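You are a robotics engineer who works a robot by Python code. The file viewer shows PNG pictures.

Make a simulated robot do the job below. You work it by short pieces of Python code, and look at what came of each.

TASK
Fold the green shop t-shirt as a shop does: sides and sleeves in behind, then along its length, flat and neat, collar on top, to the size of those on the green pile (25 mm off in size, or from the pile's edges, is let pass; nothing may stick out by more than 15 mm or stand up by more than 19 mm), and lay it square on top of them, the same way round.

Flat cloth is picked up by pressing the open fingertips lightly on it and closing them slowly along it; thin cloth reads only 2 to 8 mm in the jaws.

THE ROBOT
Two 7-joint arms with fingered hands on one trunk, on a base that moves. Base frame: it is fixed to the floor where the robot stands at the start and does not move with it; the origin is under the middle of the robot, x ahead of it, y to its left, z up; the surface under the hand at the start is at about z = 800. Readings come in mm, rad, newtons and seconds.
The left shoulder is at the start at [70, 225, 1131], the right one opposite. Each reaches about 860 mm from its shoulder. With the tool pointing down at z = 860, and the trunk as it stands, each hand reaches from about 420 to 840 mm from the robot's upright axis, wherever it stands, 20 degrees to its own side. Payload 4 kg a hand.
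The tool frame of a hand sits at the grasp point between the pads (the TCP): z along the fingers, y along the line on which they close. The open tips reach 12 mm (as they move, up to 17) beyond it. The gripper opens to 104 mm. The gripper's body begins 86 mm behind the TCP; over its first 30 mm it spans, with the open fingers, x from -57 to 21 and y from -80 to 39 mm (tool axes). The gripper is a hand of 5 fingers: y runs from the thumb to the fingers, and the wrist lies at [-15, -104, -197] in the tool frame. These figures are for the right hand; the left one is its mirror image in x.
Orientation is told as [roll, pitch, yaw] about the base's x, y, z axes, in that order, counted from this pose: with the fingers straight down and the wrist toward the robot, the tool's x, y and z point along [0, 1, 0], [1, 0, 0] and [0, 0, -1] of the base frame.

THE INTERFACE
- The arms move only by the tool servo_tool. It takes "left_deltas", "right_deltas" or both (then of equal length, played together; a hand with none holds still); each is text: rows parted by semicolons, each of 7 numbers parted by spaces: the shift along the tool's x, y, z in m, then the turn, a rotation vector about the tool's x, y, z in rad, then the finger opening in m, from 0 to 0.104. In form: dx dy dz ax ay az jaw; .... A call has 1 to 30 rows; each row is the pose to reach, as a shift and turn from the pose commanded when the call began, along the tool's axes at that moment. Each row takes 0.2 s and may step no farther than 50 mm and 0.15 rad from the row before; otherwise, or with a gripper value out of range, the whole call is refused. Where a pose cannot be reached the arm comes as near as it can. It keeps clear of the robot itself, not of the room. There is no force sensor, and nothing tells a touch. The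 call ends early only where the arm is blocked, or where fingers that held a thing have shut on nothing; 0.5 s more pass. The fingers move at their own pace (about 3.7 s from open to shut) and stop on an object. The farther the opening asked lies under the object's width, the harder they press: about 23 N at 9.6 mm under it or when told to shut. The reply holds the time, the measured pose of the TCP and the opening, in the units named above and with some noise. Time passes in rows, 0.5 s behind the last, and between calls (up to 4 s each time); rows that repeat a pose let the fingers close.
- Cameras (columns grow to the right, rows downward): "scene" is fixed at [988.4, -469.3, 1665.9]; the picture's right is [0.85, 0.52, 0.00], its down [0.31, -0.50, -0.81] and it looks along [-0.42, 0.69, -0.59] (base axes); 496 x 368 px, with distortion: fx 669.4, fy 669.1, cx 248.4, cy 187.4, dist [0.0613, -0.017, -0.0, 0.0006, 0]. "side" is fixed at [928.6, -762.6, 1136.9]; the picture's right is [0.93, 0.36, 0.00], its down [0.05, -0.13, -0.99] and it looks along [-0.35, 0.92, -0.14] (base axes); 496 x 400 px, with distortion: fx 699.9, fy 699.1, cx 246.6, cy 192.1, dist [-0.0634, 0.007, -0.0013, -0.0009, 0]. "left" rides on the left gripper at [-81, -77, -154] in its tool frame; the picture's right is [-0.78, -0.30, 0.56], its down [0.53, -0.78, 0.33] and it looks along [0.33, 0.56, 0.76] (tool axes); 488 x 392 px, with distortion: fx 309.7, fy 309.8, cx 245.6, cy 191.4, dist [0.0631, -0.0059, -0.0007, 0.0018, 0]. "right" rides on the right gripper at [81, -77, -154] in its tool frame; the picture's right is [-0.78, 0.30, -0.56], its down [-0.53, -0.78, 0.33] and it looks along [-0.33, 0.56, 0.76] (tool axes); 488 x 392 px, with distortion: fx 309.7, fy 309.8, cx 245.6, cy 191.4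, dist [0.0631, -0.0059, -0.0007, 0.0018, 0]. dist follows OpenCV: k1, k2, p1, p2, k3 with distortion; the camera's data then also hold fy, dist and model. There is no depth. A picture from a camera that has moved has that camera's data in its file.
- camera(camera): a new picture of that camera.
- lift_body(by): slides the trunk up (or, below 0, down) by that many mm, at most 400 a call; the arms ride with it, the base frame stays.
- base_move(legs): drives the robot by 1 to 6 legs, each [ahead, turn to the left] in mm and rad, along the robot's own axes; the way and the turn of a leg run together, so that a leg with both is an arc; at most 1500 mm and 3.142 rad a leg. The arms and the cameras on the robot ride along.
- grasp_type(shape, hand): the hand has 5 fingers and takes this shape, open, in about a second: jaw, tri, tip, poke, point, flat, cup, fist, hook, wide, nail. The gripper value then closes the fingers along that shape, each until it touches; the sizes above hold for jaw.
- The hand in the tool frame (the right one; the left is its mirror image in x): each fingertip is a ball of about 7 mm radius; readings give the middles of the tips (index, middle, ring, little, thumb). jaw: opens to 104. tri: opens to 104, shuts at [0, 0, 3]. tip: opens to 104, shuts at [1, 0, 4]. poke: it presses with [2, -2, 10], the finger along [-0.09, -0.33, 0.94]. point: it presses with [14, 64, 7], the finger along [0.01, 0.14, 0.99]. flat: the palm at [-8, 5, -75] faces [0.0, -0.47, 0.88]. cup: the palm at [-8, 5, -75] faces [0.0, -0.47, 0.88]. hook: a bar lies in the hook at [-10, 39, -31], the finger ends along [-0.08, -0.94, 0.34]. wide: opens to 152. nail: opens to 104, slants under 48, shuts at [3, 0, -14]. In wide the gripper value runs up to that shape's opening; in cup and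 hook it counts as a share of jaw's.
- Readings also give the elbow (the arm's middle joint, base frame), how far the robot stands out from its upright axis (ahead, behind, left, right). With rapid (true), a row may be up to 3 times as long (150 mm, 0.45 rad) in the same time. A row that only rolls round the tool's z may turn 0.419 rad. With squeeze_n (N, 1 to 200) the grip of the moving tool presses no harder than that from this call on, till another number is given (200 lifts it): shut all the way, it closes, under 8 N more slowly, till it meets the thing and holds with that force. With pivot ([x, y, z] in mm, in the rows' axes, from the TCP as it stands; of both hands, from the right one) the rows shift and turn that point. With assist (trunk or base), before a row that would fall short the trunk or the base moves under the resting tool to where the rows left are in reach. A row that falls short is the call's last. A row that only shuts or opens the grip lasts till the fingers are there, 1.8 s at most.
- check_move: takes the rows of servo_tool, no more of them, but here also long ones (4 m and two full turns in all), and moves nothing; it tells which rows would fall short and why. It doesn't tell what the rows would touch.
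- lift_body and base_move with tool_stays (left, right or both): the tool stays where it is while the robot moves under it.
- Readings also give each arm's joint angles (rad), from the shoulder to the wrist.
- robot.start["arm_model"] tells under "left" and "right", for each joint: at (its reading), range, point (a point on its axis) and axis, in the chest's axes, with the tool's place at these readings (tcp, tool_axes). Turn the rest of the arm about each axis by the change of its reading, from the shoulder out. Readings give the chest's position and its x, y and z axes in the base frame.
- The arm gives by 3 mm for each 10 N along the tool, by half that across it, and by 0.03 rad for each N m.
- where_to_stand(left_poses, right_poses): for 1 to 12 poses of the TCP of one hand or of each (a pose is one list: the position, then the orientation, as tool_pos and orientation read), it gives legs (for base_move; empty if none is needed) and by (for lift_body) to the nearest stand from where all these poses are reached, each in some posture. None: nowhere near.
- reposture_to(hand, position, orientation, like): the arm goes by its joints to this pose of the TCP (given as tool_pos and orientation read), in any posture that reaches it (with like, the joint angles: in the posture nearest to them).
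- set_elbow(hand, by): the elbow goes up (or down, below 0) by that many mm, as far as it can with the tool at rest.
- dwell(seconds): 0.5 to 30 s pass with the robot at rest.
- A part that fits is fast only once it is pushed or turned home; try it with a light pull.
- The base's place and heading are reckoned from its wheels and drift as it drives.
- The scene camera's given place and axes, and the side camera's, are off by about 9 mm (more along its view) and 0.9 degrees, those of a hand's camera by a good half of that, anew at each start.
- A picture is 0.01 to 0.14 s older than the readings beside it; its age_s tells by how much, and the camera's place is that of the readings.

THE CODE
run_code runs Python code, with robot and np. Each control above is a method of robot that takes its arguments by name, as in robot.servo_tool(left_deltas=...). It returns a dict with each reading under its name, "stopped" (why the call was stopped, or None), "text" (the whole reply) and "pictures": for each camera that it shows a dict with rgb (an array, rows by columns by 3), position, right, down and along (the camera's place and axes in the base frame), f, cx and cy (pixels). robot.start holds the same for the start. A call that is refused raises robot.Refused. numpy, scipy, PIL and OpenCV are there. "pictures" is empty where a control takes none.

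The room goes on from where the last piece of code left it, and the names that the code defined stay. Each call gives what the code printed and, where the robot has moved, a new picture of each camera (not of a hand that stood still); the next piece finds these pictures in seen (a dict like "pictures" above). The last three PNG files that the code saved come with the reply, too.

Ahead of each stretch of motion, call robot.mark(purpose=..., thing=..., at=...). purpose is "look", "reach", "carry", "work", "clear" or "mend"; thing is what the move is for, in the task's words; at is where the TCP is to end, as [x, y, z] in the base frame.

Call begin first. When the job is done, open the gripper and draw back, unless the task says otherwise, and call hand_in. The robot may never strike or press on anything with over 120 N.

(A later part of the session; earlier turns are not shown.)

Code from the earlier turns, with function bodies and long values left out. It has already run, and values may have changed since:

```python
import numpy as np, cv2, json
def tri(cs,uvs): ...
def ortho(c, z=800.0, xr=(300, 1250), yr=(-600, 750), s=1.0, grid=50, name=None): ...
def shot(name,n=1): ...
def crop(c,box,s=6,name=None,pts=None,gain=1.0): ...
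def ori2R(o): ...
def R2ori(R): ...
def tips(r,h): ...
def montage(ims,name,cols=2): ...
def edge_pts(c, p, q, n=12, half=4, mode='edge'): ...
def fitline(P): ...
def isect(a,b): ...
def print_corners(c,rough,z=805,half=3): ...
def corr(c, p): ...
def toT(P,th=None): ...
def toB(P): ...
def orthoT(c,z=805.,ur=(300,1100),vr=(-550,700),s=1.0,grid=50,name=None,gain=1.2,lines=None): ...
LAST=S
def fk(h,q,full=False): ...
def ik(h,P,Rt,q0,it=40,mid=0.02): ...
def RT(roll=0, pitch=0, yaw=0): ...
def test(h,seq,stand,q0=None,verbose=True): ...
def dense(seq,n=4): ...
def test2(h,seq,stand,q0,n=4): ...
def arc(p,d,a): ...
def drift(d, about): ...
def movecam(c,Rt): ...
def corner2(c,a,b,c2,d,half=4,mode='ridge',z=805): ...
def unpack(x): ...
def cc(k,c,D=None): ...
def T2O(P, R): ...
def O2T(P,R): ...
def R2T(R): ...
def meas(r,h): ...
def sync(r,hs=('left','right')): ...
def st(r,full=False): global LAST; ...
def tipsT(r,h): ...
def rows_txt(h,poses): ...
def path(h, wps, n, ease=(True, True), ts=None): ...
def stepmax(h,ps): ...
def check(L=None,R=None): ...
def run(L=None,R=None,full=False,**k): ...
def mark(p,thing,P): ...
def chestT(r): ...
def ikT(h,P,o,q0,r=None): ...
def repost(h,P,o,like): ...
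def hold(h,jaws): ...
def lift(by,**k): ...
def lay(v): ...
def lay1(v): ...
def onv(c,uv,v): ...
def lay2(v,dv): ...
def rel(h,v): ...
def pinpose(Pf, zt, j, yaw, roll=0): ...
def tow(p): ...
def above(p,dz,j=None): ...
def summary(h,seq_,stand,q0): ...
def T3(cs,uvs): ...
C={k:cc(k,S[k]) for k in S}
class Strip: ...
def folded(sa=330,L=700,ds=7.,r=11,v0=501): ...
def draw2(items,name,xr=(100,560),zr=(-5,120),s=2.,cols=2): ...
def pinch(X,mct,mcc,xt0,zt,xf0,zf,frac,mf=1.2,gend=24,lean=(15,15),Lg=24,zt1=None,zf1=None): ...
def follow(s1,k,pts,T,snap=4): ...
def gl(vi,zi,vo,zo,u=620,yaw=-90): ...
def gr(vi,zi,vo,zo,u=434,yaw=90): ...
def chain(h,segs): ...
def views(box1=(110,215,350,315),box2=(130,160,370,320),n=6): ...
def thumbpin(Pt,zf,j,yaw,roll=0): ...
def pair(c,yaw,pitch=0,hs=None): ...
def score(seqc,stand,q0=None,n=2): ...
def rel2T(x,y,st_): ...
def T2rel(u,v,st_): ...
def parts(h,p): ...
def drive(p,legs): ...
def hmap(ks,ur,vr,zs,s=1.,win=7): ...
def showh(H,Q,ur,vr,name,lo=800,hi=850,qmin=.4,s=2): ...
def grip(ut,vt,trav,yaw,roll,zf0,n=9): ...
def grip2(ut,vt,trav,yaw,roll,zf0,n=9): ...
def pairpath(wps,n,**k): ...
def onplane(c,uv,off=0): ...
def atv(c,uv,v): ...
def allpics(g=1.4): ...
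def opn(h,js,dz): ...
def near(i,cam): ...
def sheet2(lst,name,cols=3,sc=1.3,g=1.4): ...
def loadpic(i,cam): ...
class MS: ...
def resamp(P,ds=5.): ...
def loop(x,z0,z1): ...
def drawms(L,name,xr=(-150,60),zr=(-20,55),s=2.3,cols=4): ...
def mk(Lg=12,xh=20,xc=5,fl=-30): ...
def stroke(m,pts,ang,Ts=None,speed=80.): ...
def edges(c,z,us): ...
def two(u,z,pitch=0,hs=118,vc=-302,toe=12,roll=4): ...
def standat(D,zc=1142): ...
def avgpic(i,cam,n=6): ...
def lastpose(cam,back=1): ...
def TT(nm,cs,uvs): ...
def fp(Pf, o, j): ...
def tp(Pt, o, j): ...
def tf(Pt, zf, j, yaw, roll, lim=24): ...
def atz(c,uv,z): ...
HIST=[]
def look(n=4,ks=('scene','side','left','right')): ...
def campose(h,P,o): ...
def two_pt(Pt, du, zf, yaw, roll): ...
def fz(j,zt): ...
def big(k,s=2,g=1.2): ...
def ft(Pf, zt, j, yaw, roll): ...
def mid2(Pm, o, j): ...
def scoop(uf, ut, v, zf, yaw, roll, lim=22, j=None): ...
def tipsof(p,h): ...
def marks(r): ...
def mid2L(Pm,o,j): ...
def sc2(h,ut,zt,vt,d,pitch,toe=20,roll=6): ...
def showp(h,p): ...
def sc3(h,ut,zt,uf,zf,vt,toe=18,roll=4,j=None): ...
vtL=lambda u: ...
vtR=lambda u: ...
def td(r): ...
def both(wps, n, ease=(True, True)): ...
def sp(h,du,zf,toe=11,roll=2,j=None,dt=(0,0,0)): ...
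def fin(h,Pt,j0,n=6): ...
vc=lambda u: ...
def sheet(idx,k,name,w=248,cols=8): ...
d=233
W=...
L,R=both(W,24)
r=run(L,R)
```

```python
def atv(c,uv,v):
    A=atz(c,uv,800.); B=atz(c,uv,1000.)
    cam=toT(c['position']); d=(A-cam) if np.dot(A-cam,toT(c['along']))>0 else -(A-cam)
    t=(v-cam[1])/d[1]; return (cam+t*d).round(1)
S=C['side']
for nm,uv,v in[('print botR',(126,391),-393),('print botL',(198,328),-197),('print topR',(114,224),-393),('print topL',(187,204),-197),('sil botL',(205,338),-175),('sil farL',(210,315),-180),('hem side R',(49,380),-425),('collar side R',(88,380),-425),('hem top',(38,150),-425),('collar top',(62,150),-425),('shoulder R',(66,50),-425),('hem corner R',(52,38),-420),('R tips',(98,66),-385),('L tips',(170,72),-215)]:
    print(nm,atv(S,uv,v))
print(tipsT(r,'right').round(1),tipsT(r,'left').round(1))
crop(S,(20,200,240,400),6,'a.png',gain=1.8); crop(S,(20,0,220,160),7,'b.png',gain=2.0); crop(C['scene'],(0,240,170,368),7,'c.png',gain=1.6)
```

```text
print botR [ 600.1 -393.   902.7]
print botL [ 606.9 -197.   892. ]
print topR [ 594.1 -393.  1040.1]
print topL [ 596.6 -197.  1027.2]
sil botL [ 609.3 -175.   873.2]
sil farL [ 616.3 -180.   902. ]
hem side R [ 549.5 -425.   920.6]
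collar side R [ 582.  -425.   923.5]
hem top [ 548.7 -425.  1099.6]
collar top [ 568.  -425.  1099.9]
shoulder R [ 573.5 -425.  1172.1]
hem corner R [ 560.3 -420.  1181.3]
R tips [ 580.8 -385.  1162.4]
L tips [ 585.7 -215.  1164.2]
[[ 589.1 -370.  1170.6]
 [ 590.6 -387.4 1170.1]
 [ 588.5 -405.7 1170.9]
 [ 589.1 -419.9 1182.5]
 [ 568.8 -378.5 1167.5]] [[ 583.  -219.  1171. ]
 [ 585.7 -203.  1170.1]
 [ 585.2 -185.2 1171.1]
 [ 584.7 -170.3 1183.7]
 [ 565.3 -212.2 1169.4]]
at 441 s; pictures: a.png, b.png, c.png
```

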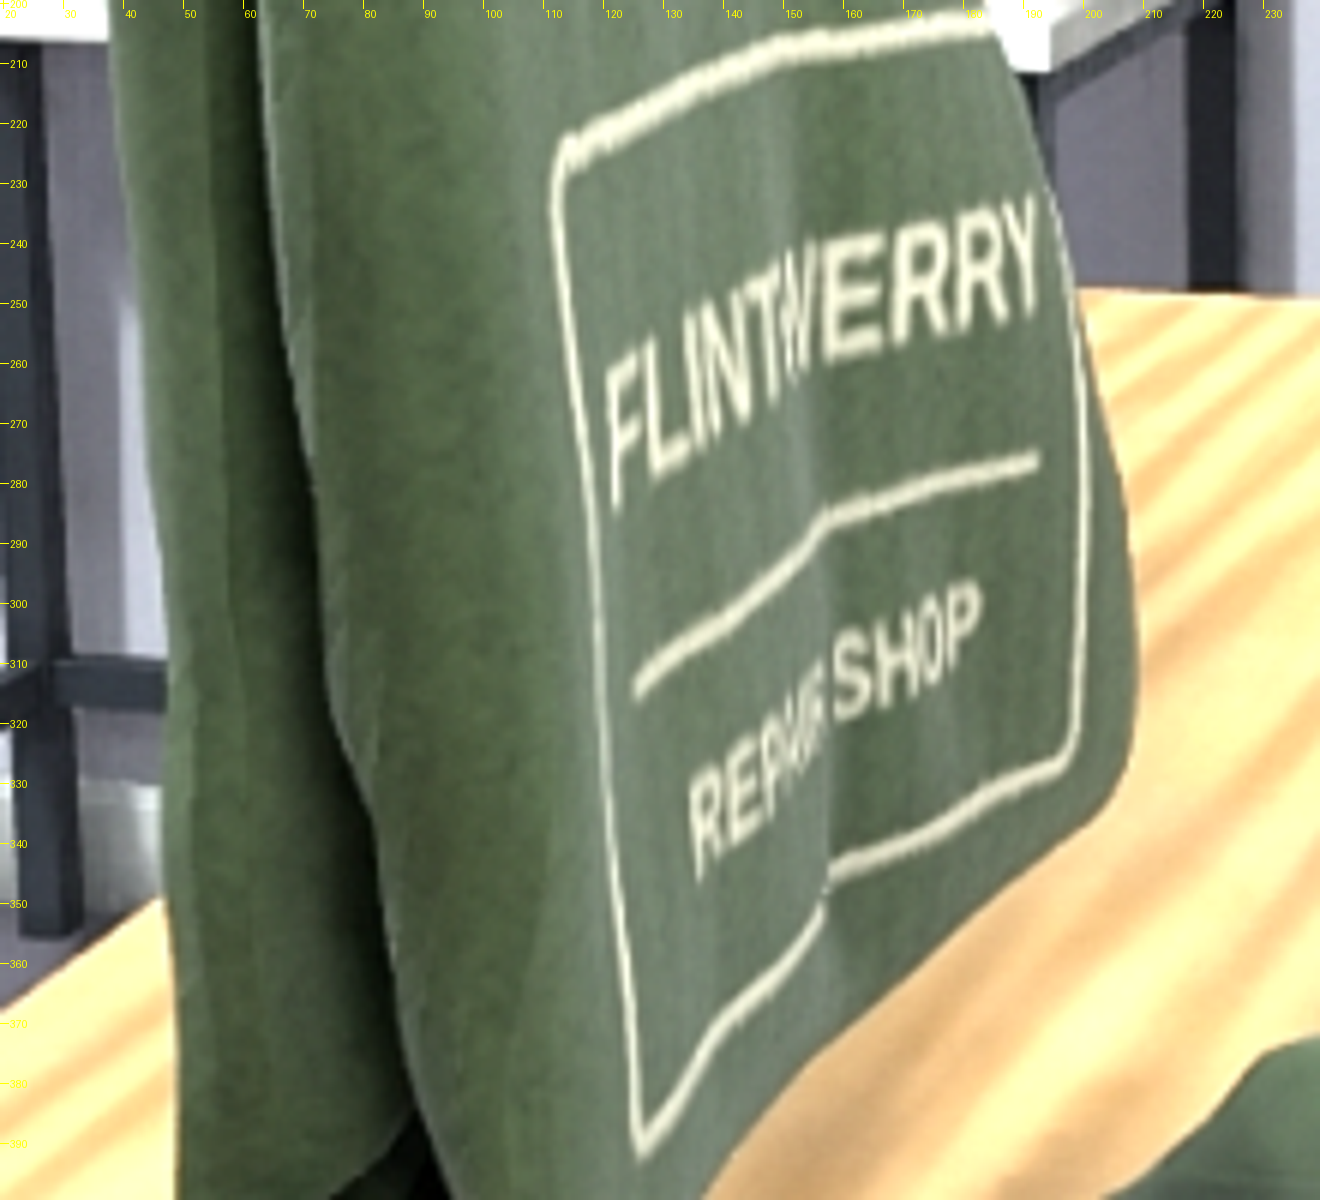

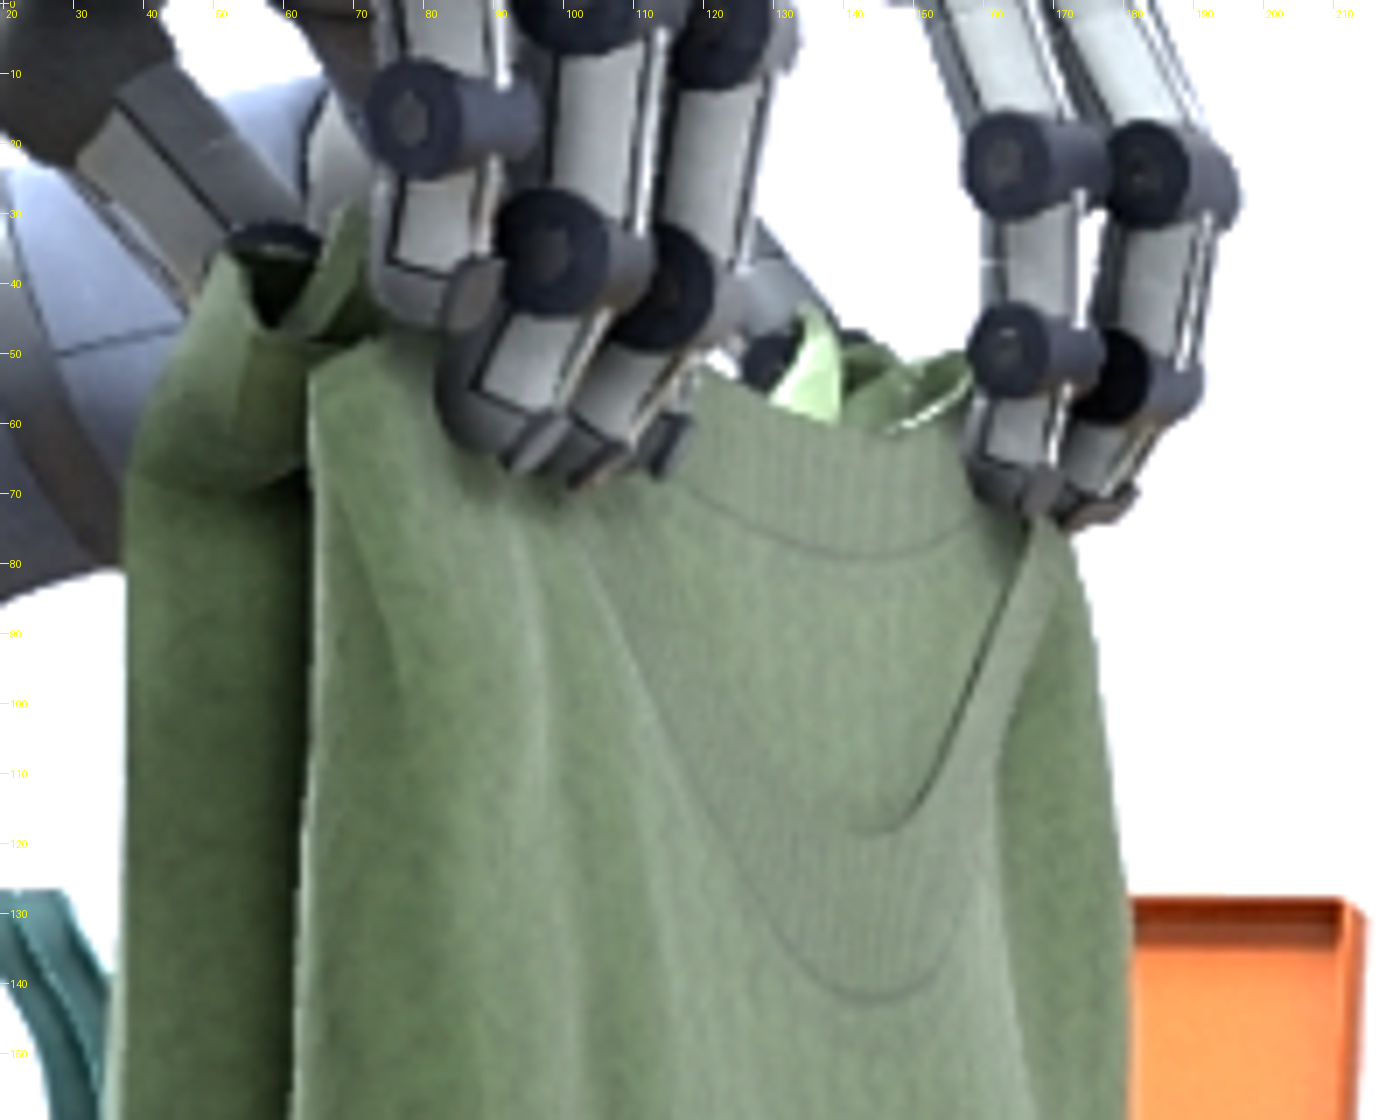

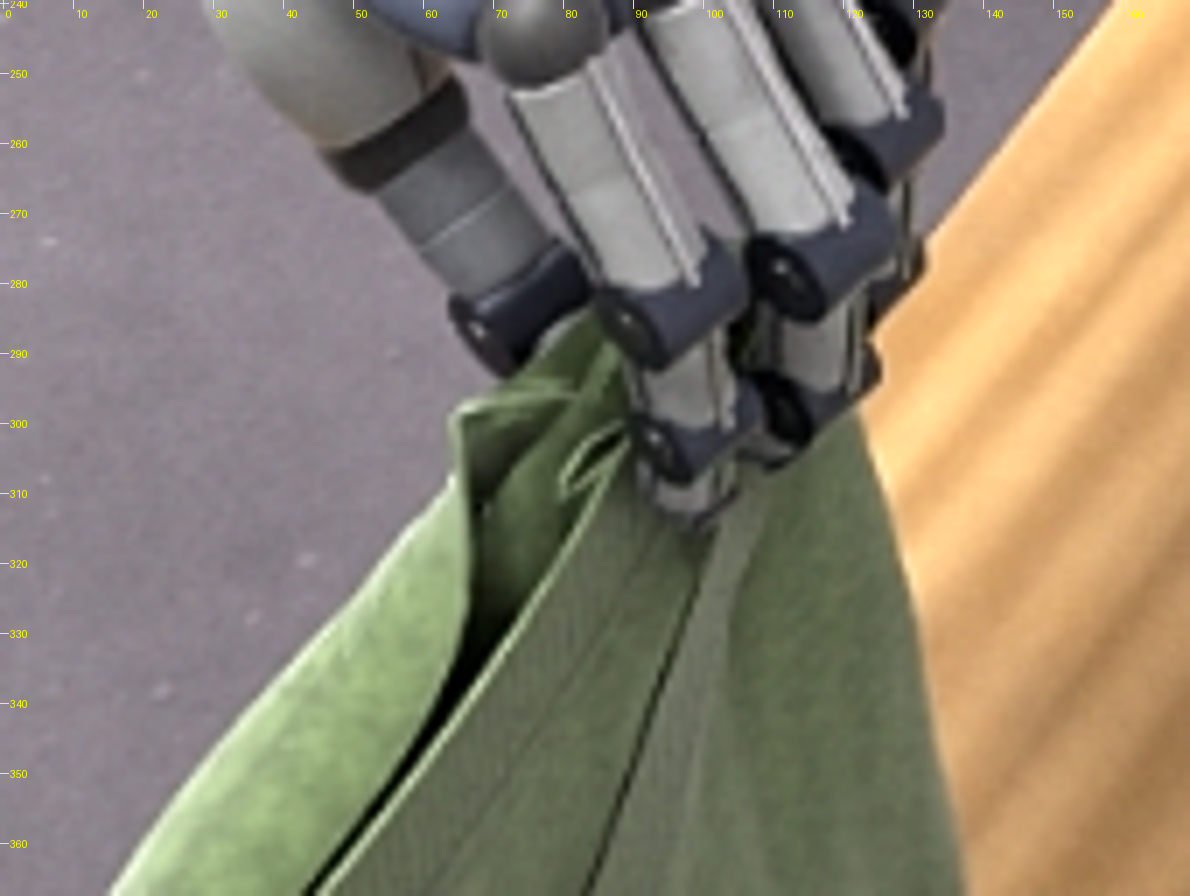

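```python
C17=dict(C)
mark('carry','green t-shirt packet onto the green pile',(992,vc(992),1168))
r=robot.base_move(legs=[[232,0]]); st(r); sync(r)
W=[(989,995,vc(992),84.5,1168,20,11,2,0)]
L,R=both(W,16); check(L,R)
```

```text
t 443.6 stopped None chest [ 193.8 -198.8 1137.5] hd -6.2
  left [ 804.7 -235.7 1170.1] [ -2.1  16.9 -10.8] gap 11.5 meas-cmd [232.7 -24.8   0.1] q [ 1.93  0.45 -1.44  1.67  1.07 -1.41  1.19]
  right [ 811.1 -404.8 1169.6] [ 2.1 17.  11.2] gap 9.6 meas-cmd [233.1 -24.9  -0.4] q [ 1.62  0.66 -1.03  1.65  1.12 -1.35  0.61]
left 16 rows, max step 14.4 mm 0.004 rad
right 16 rows, max step 14.3 mm 0.004 rad
every row is in reach
left fingertips at the last pose, as now bent (base frame): [[1027.0, -42.0, 1170.0], [1026.0, -25.0, 1170.0], [1022.0, -8.0, 1170.0], [1019.0, 7.0, 1183.0], [1008.0, -37.0, 1168.0]]
right fingertips at the last pose, as now bent (base frame): [[1058.0, -190.0, 1171.0], [1061.0, -207.0, 1169.0], [1063.0, -225.0, 1170.0], [1065.0, -239.0, 1182.0], [1039.0, -202.0, 1166.0]]
at 444 s; pictures: scene, right, left, side
```

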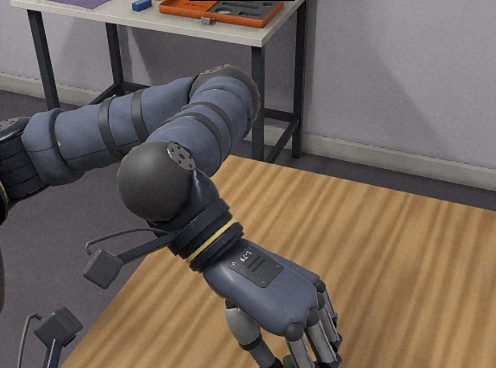

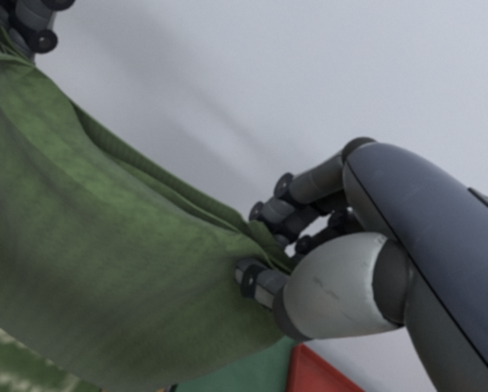

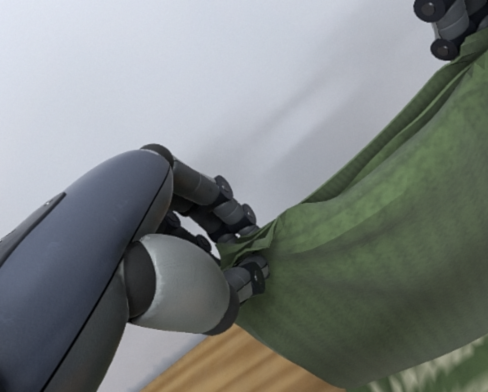

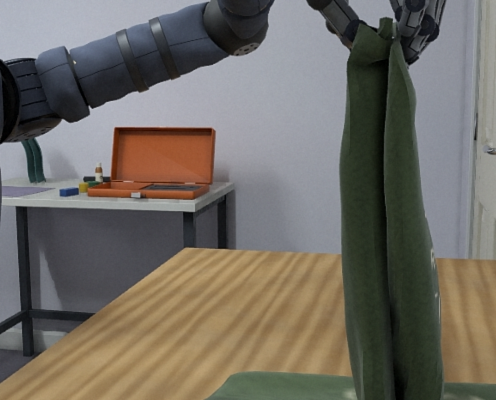

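```python
look(4)
S=C['side']
crop(S,(300,0,480,400),4,'a.png',gain=2.0)
for nm,uv,v in[('hem face',(347,300),-450),('gap',(391,300),-450),('front face',(441,300),-400),('hem face top',(343,150),-450),('front top',(418,150),-400)]: print(nm,atv(S,uv,v))
big('left',2,1.3).save('b.png'); big('right',2,1.3).save('c.png')
```

```text
hem face [ 778.5 -450.  1005.6]
gap [ 806.8 -450.  1007. ]
front face [ 842.8 -400.   994.5]
hem face top [ 773.8 -450.  1104.3]
front top [ 823.1 -400.  1101.5]
at 447 s; pictures: a.png, b.png, c.png
```

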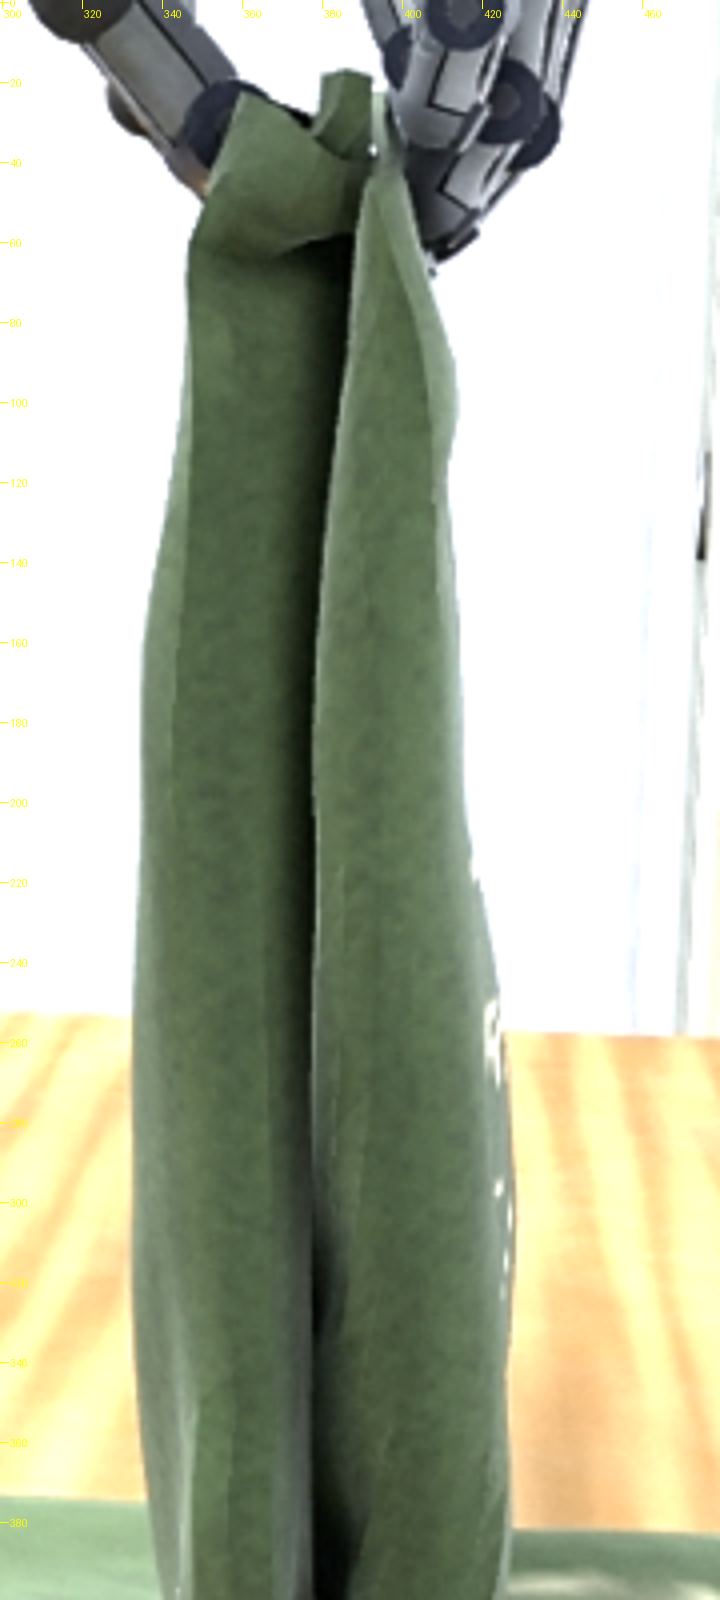

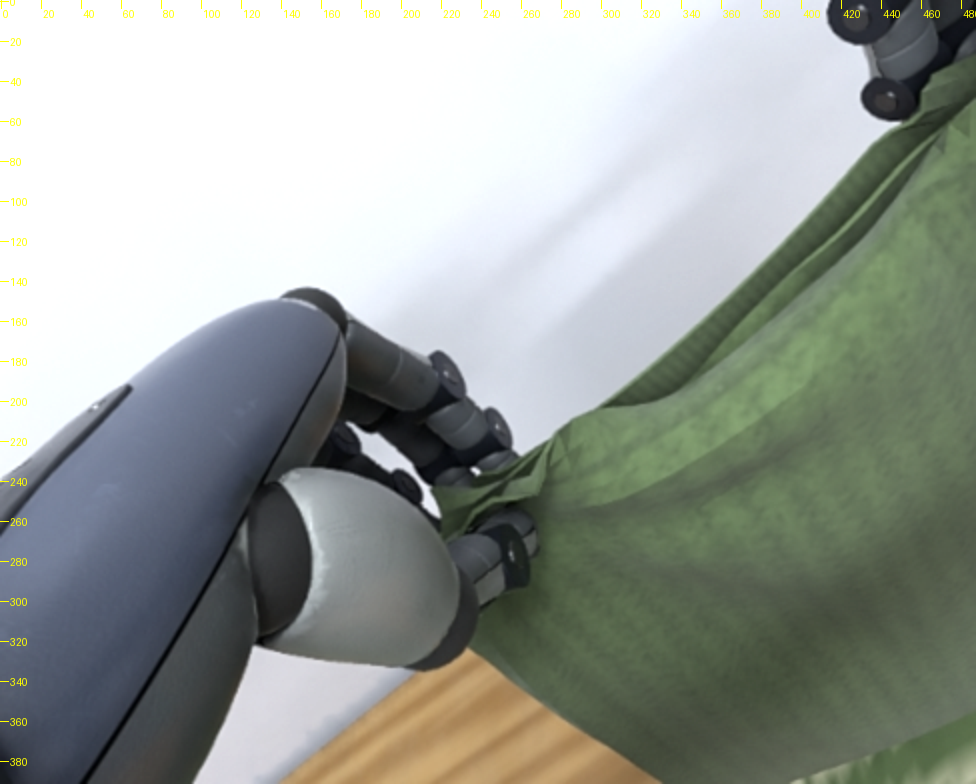

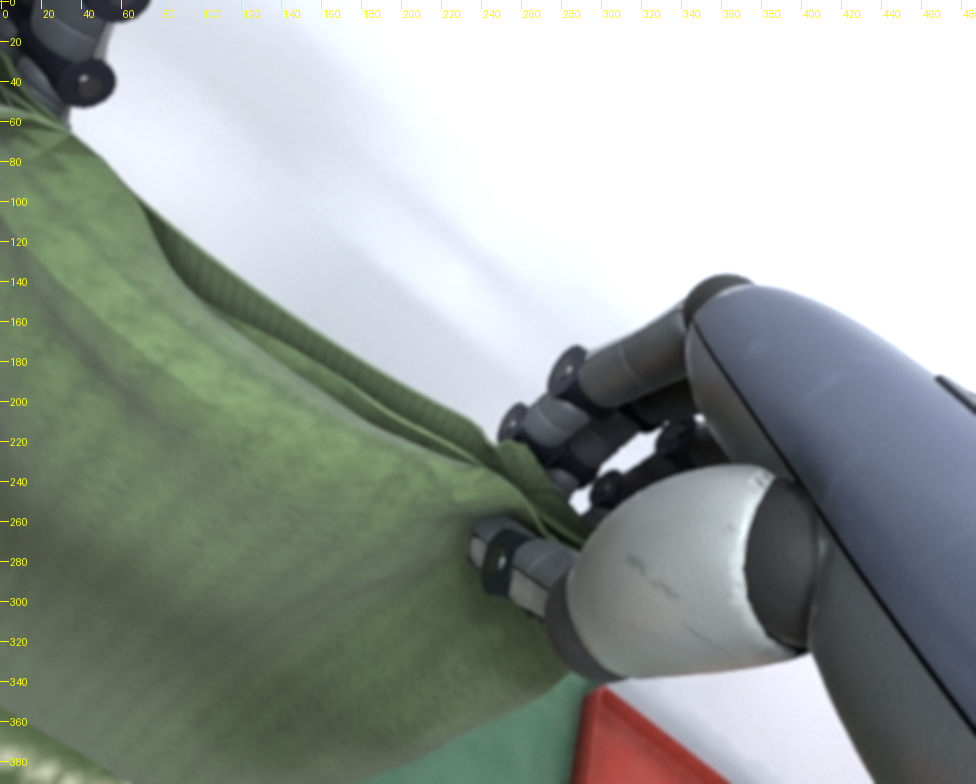

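```python
mark('carry','green t-shirt packet onto the green pile',(860,vc(860),1048))
L,R=both([(985,991,vc(988),84.5,1163,20,11,2,0)],16)
r=run(L,R)
look(2,('left','right'))
big('left',2,1.3).save('a.png'); big('right',2,1.3).save('b.png')
```

```text
t 450.8 stopped None chest [ 192.8 -198.4 1136.9] hd -6.2
  left [ 983.5 -205.2 1163.6] [ -2.1  20.1 -11.1] gap 11.5 meas-cmd [-1.5  0.2  0.6] q [ 1.82  0.26 -1.43  0.93  1.08 -1.04  0.7 ]
  right [ 989.8 -373.8 1163.5] [ 2.  20.1 11. ] gap 9.6 meas-cmd [-1.2  0.6  0.5] q [ 1.7   0.15 -1.03  0.64  1.08 -1.01  0.14]
at 451 s; pictures: scene, right, left, side, a.png, b.png
```

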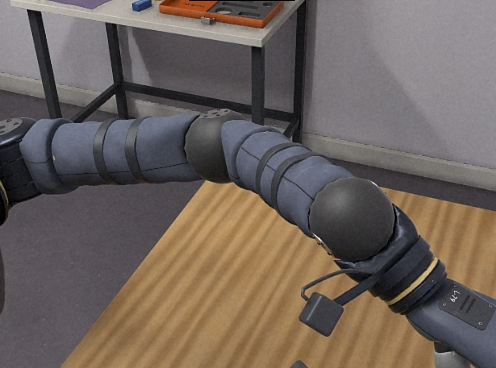

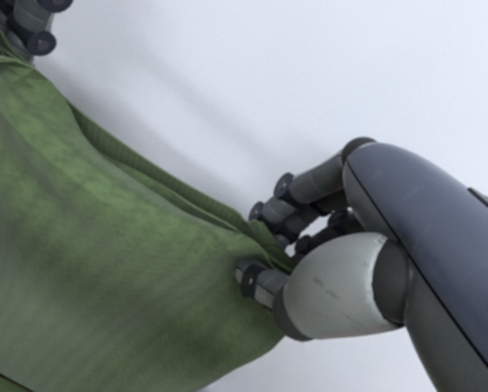

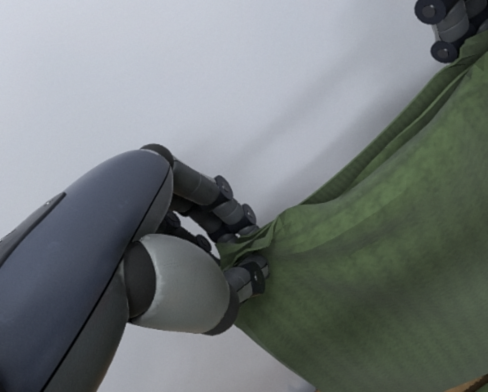

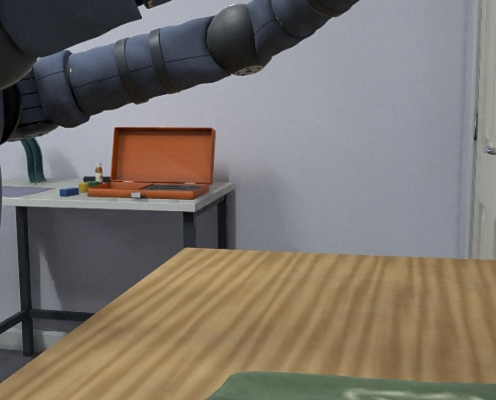

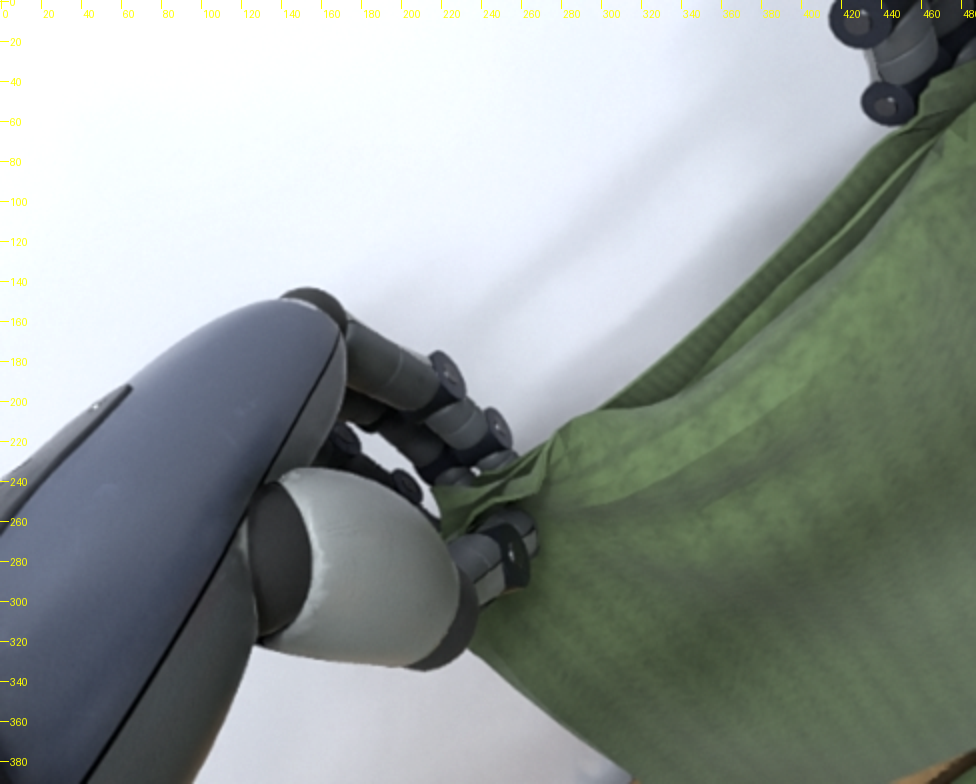

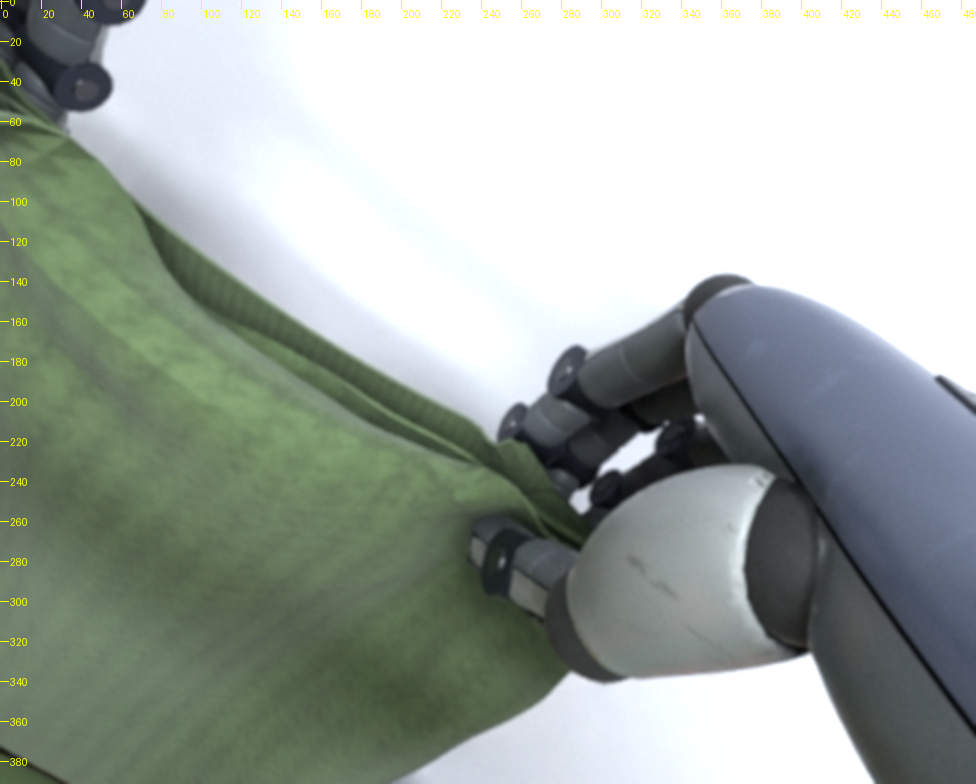

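```python
W=[(975,981,vc(978),84.5,1137,20,11,2,0),(935,941,vc(938),84.5,1108,19,11,2,0),(857,863,vc(860),84.5,1045,17,11,2,0),(777,783,vc(780),84.5,965,15,11,2,0)]
L,R=both(W,24); check(L,R)
mark('carry','green t-shirt packet onto the green pile',(780,vc(780),965))
r=run(L,R); print(td(r))
look(4)
big('left',2,1.3).save('a.png'); big('right',2,1.3).save('b.png'); big('side',2,1.3).save('c.png')
```

```text
left 24 rows, max step 14.4 mm 0.006 rad
right 24 rows, max step 14.4 mm 0.006 rad
every row is in reach
left fingertips at the last pose, as now bent (base frame): [[819.0, -84.0, 966.0], [819.0, -67.0, 965.0], [815.0, -50.0, 966.0], [813.0, -35.0, 979.0], [801.0, -79.0, 965.0]]
right fingertips at the last pose, as now bent (base frame): [[850.0, -233.0, 966.0], [854.0, -250.0, 965.0], [855.0, -267.0, 966.0], [858.0, -281.0, 978.0], [831.0, -244.0, 963.0]]
t 456.3 stopped None chest [ 192.5 -198.7 1137.1] hd -6.2
  left [ 775.8 -211.8  966.3] [ -1.8  15.1 -11. ] gap 11.5 meas-cmd [-1.2  0.4  1.3] q [ 1.6   0.58 -1.62  1.97  0.68 -1.32  1.47]
  right [ 781.9 -381.1  965.1] [ 1.8 15.2 11.1] gap 9.2 meas-cmd [-1.1  0.1  0.1] q [ 1.22  0.76 -1.16  1.92  0.75 -1.14  0.85]
[19.8, 22.2]
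at 456 s; pictures: scene, right, left, side, a.png, b.png, c.png
```

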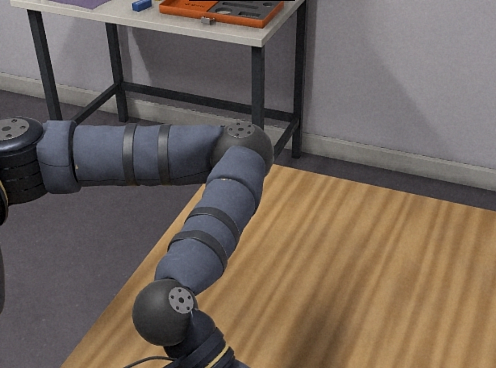

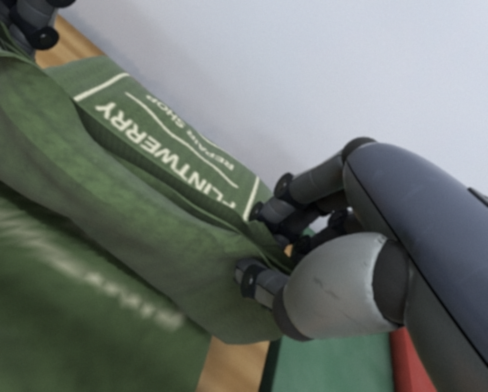

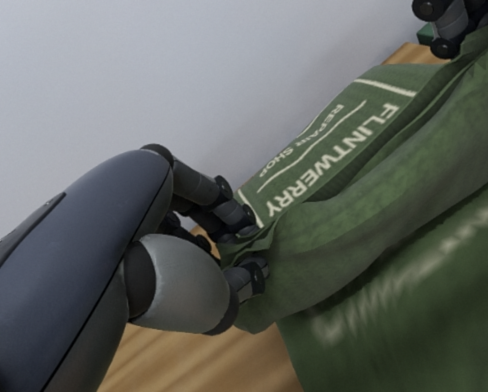

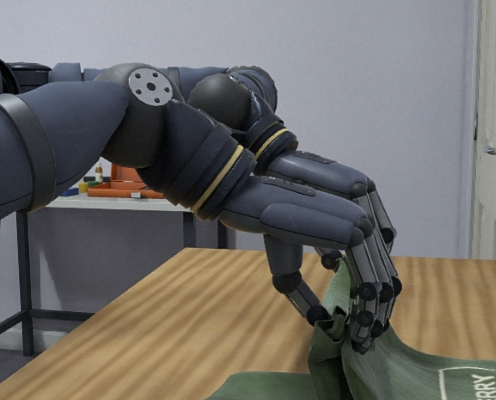

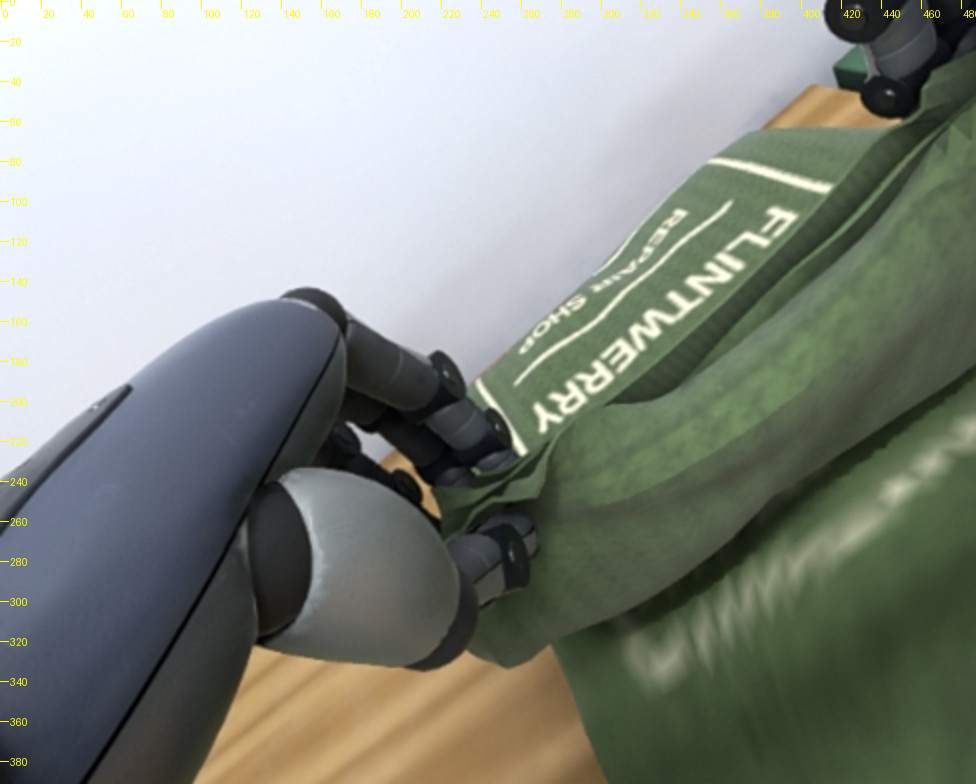

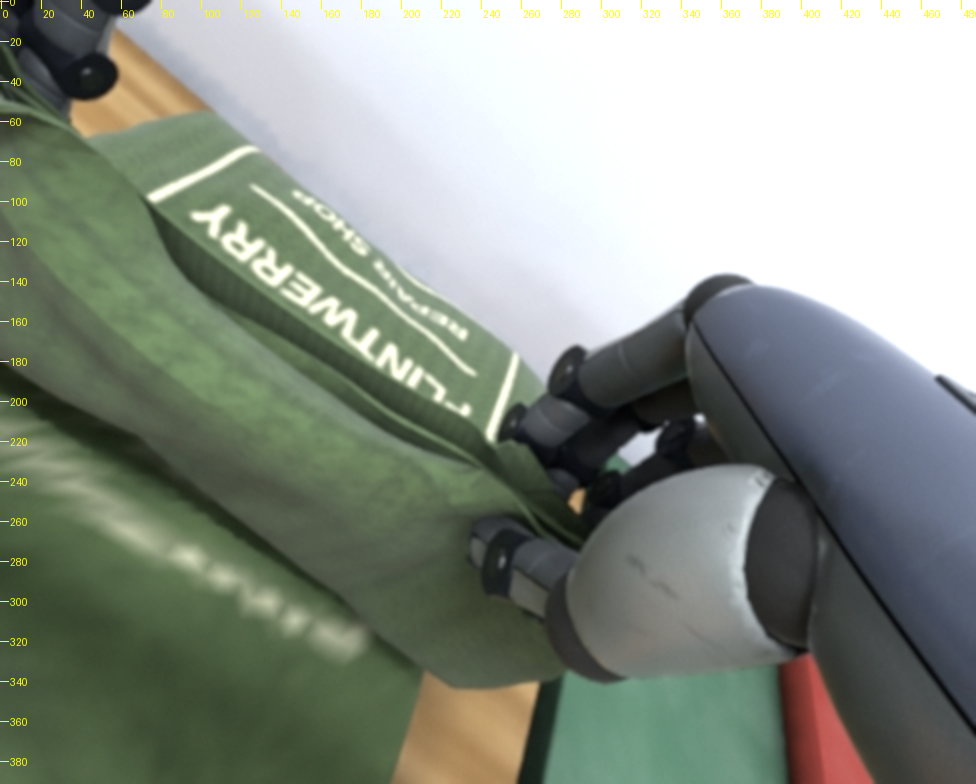

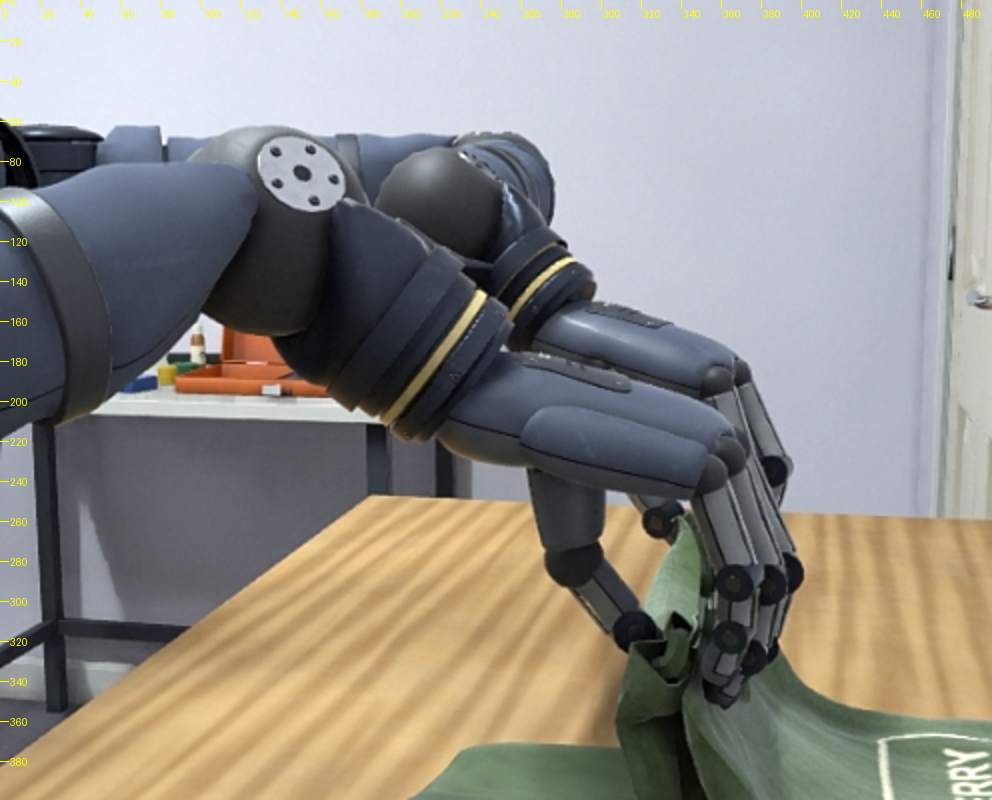

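```python
cs=[C['left'],C['right']]
TT('line L',cs,[(257.5,192),(126,93)])
TT('line R',cs,[(366,101),(237,187)])
TT('P of SHOP',cs,[(262,175),(148,97)])
TT('R of REPAIR',cs,[(341,106),(232,168)])
ur=(760,1060); vr=(-460,-130)
o1=orthoT(C['left'],z=853,ur=ur,vr=vr,s=2.8,grid=20,gain=1.3);o2=orthoT(C['right'],z=853,ur=ur,vr=vr,s=2.8,grid=20,gain=1.3)
montage([o1,o2],'a.png')
ur=(660,860)
o1=orthoT(C['left'],z=839,ur=ur,vr=vr,s=2.8,grid=20,gain=1.3);o2=orthoT(C['right'],z=839,ur=ur,vr=vr,s=2.8,grid=20,gain=1.3)
montage([o1,o2],'b.png')
```

```text
line L [ 945.5 -213.9  868.7] [[-0.2, -0.3], [-0.3, 0.3]]
line R [ 939.4 -370.7  873.5] [[-0.4, -0.5], [-0.4, 0.4]]
P of SHOP [ 961.8 -230.5  871.9] [[-0.3, -0.3], [-0.3, 0.3]]
R of REPAIR [ 970.2 -354.5  867.3] [[-0.2, -0.3], [-0.2, 0.3]]
at 456 s; pictures: a.png, b.png
```

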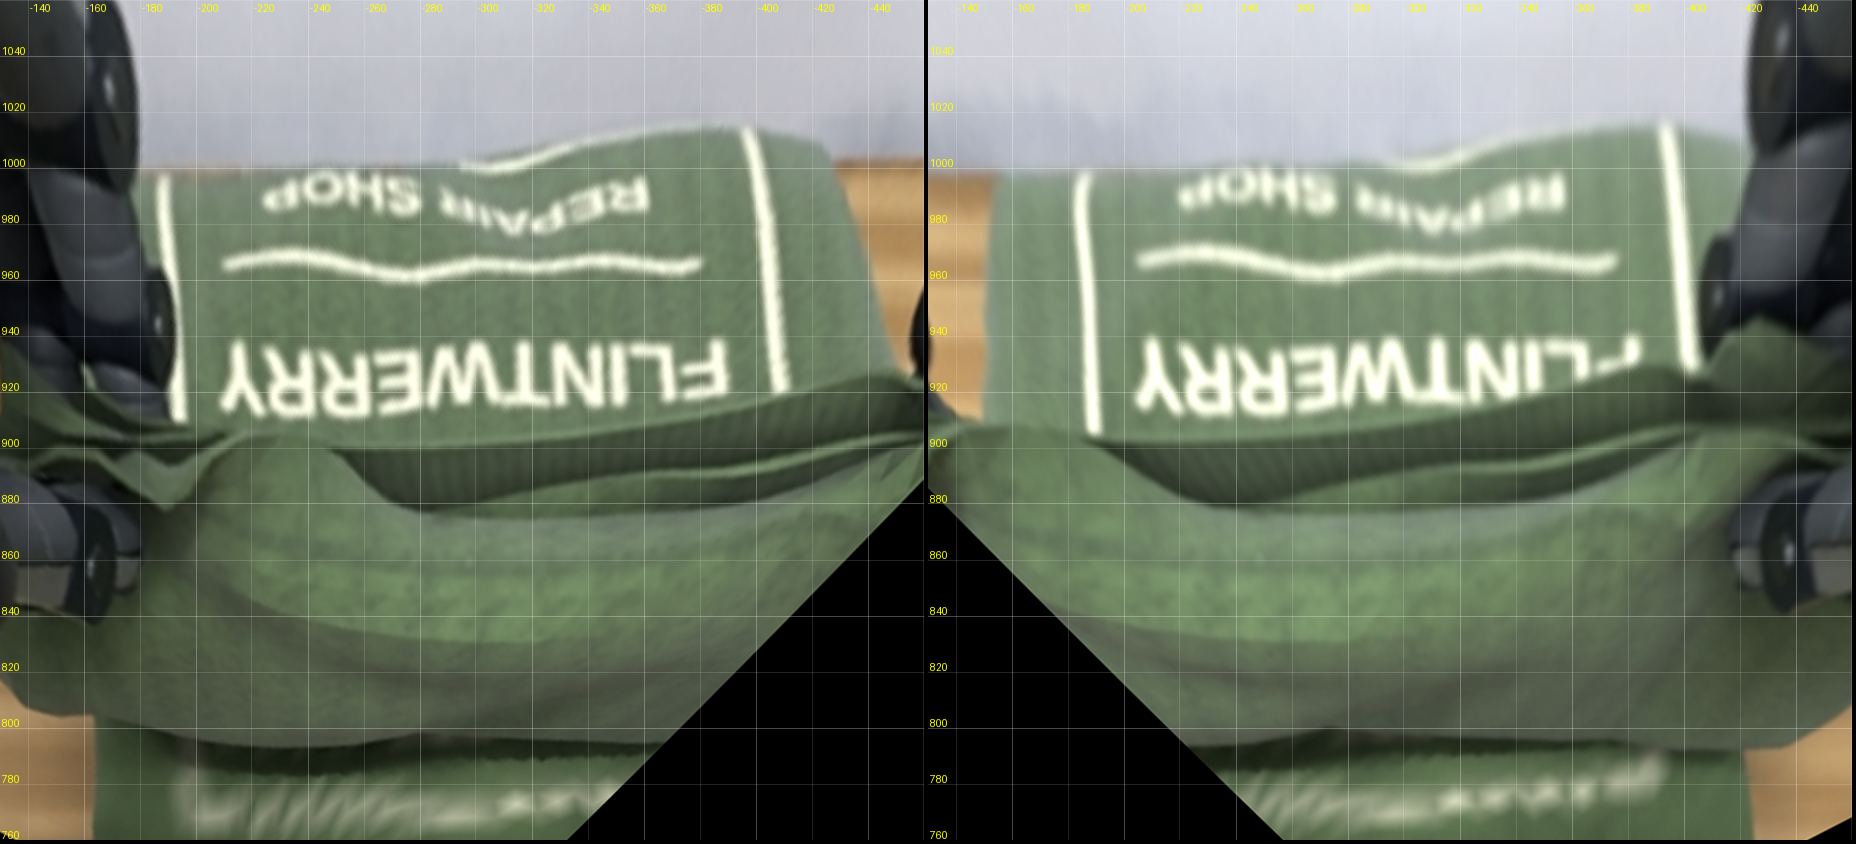

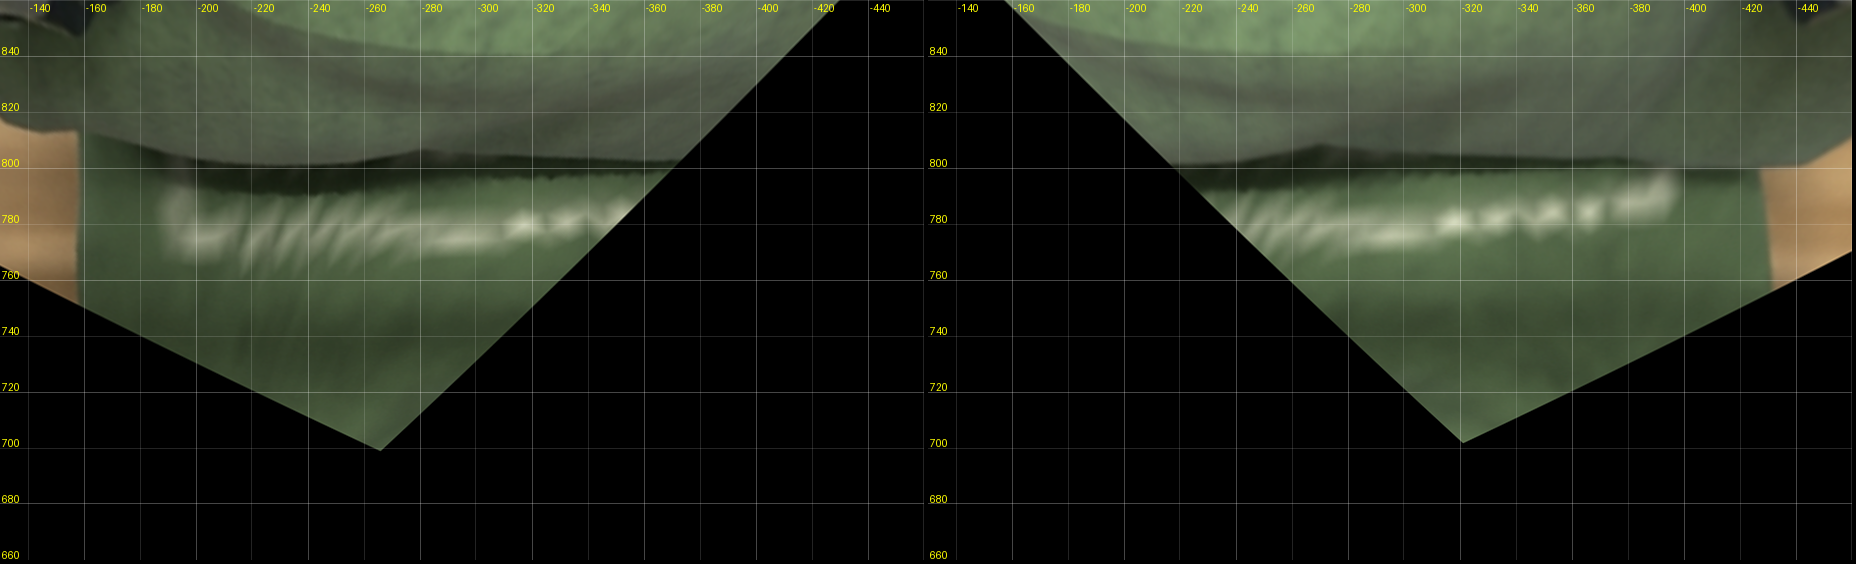

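```python
vc=lambda u:-291.0+(u-911)*0.033
W=[(722,728,vc(725),84.5,928,17,11,2,0),(683,689,vc(686),84.5,893,20,11,2,0)]
L,R=both(W,13); check(L,R)
mark('carry','green t-shirt packet onto the green pile',(686,vc(686),893))
r=run(L,R); print(td(r))
look(4)
big('left',2,1.3).save('a.png'); big('right',2,1.3).save('b.png'); big('side',2,1.3).save('c.png')
```

```text
left 13 rows, max step 12.4 mm 0.012 rad
right 13 rows, max step 12.4 mm 0.012 rad
every row is in reach
left fingertips at the last pose, as now bent (base frame): [[727.0, -101.0, 895.0], [726.0, -84.0, 894.0], [722.0, -67.0, 895.0], [719.0, -53.0, 907.0], [708.0, -97.0, 892.0]]
right fingertips at the last pose, as now bent (base frame): [[758.0, -250.0, 895.0], [761.0, -267.0, 893.0], [763.0, -285.0, 894.0], [765.0, -299.0, 906.0], [739.0, -262.0, 890.0]]
t 459.3 stopped None chest [ 192.4 -198.6 1137.1] hd -6.2
  left [ 681.8 -213.5  894. ] [ -2.1  20.1 -11. ] gap 11.5 meas-cmd [-1.2  0.4  1. ] q [ 1.43  0.55 -1.78  2.26  0.3  -1.54  1.76]
  right [ 687.9 -383.   893.6] [ 2.  20.1 11.1] gap 9.6 meas-cmd [-1.1 -0.   0.6] q [ 0.94  0.95 -1.2   2.26  0.36 -1.08  1.11]
[19.8, 22.2]
at 459 s; pictures: scene, right, left, side, a.png, b.png, c.png
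```

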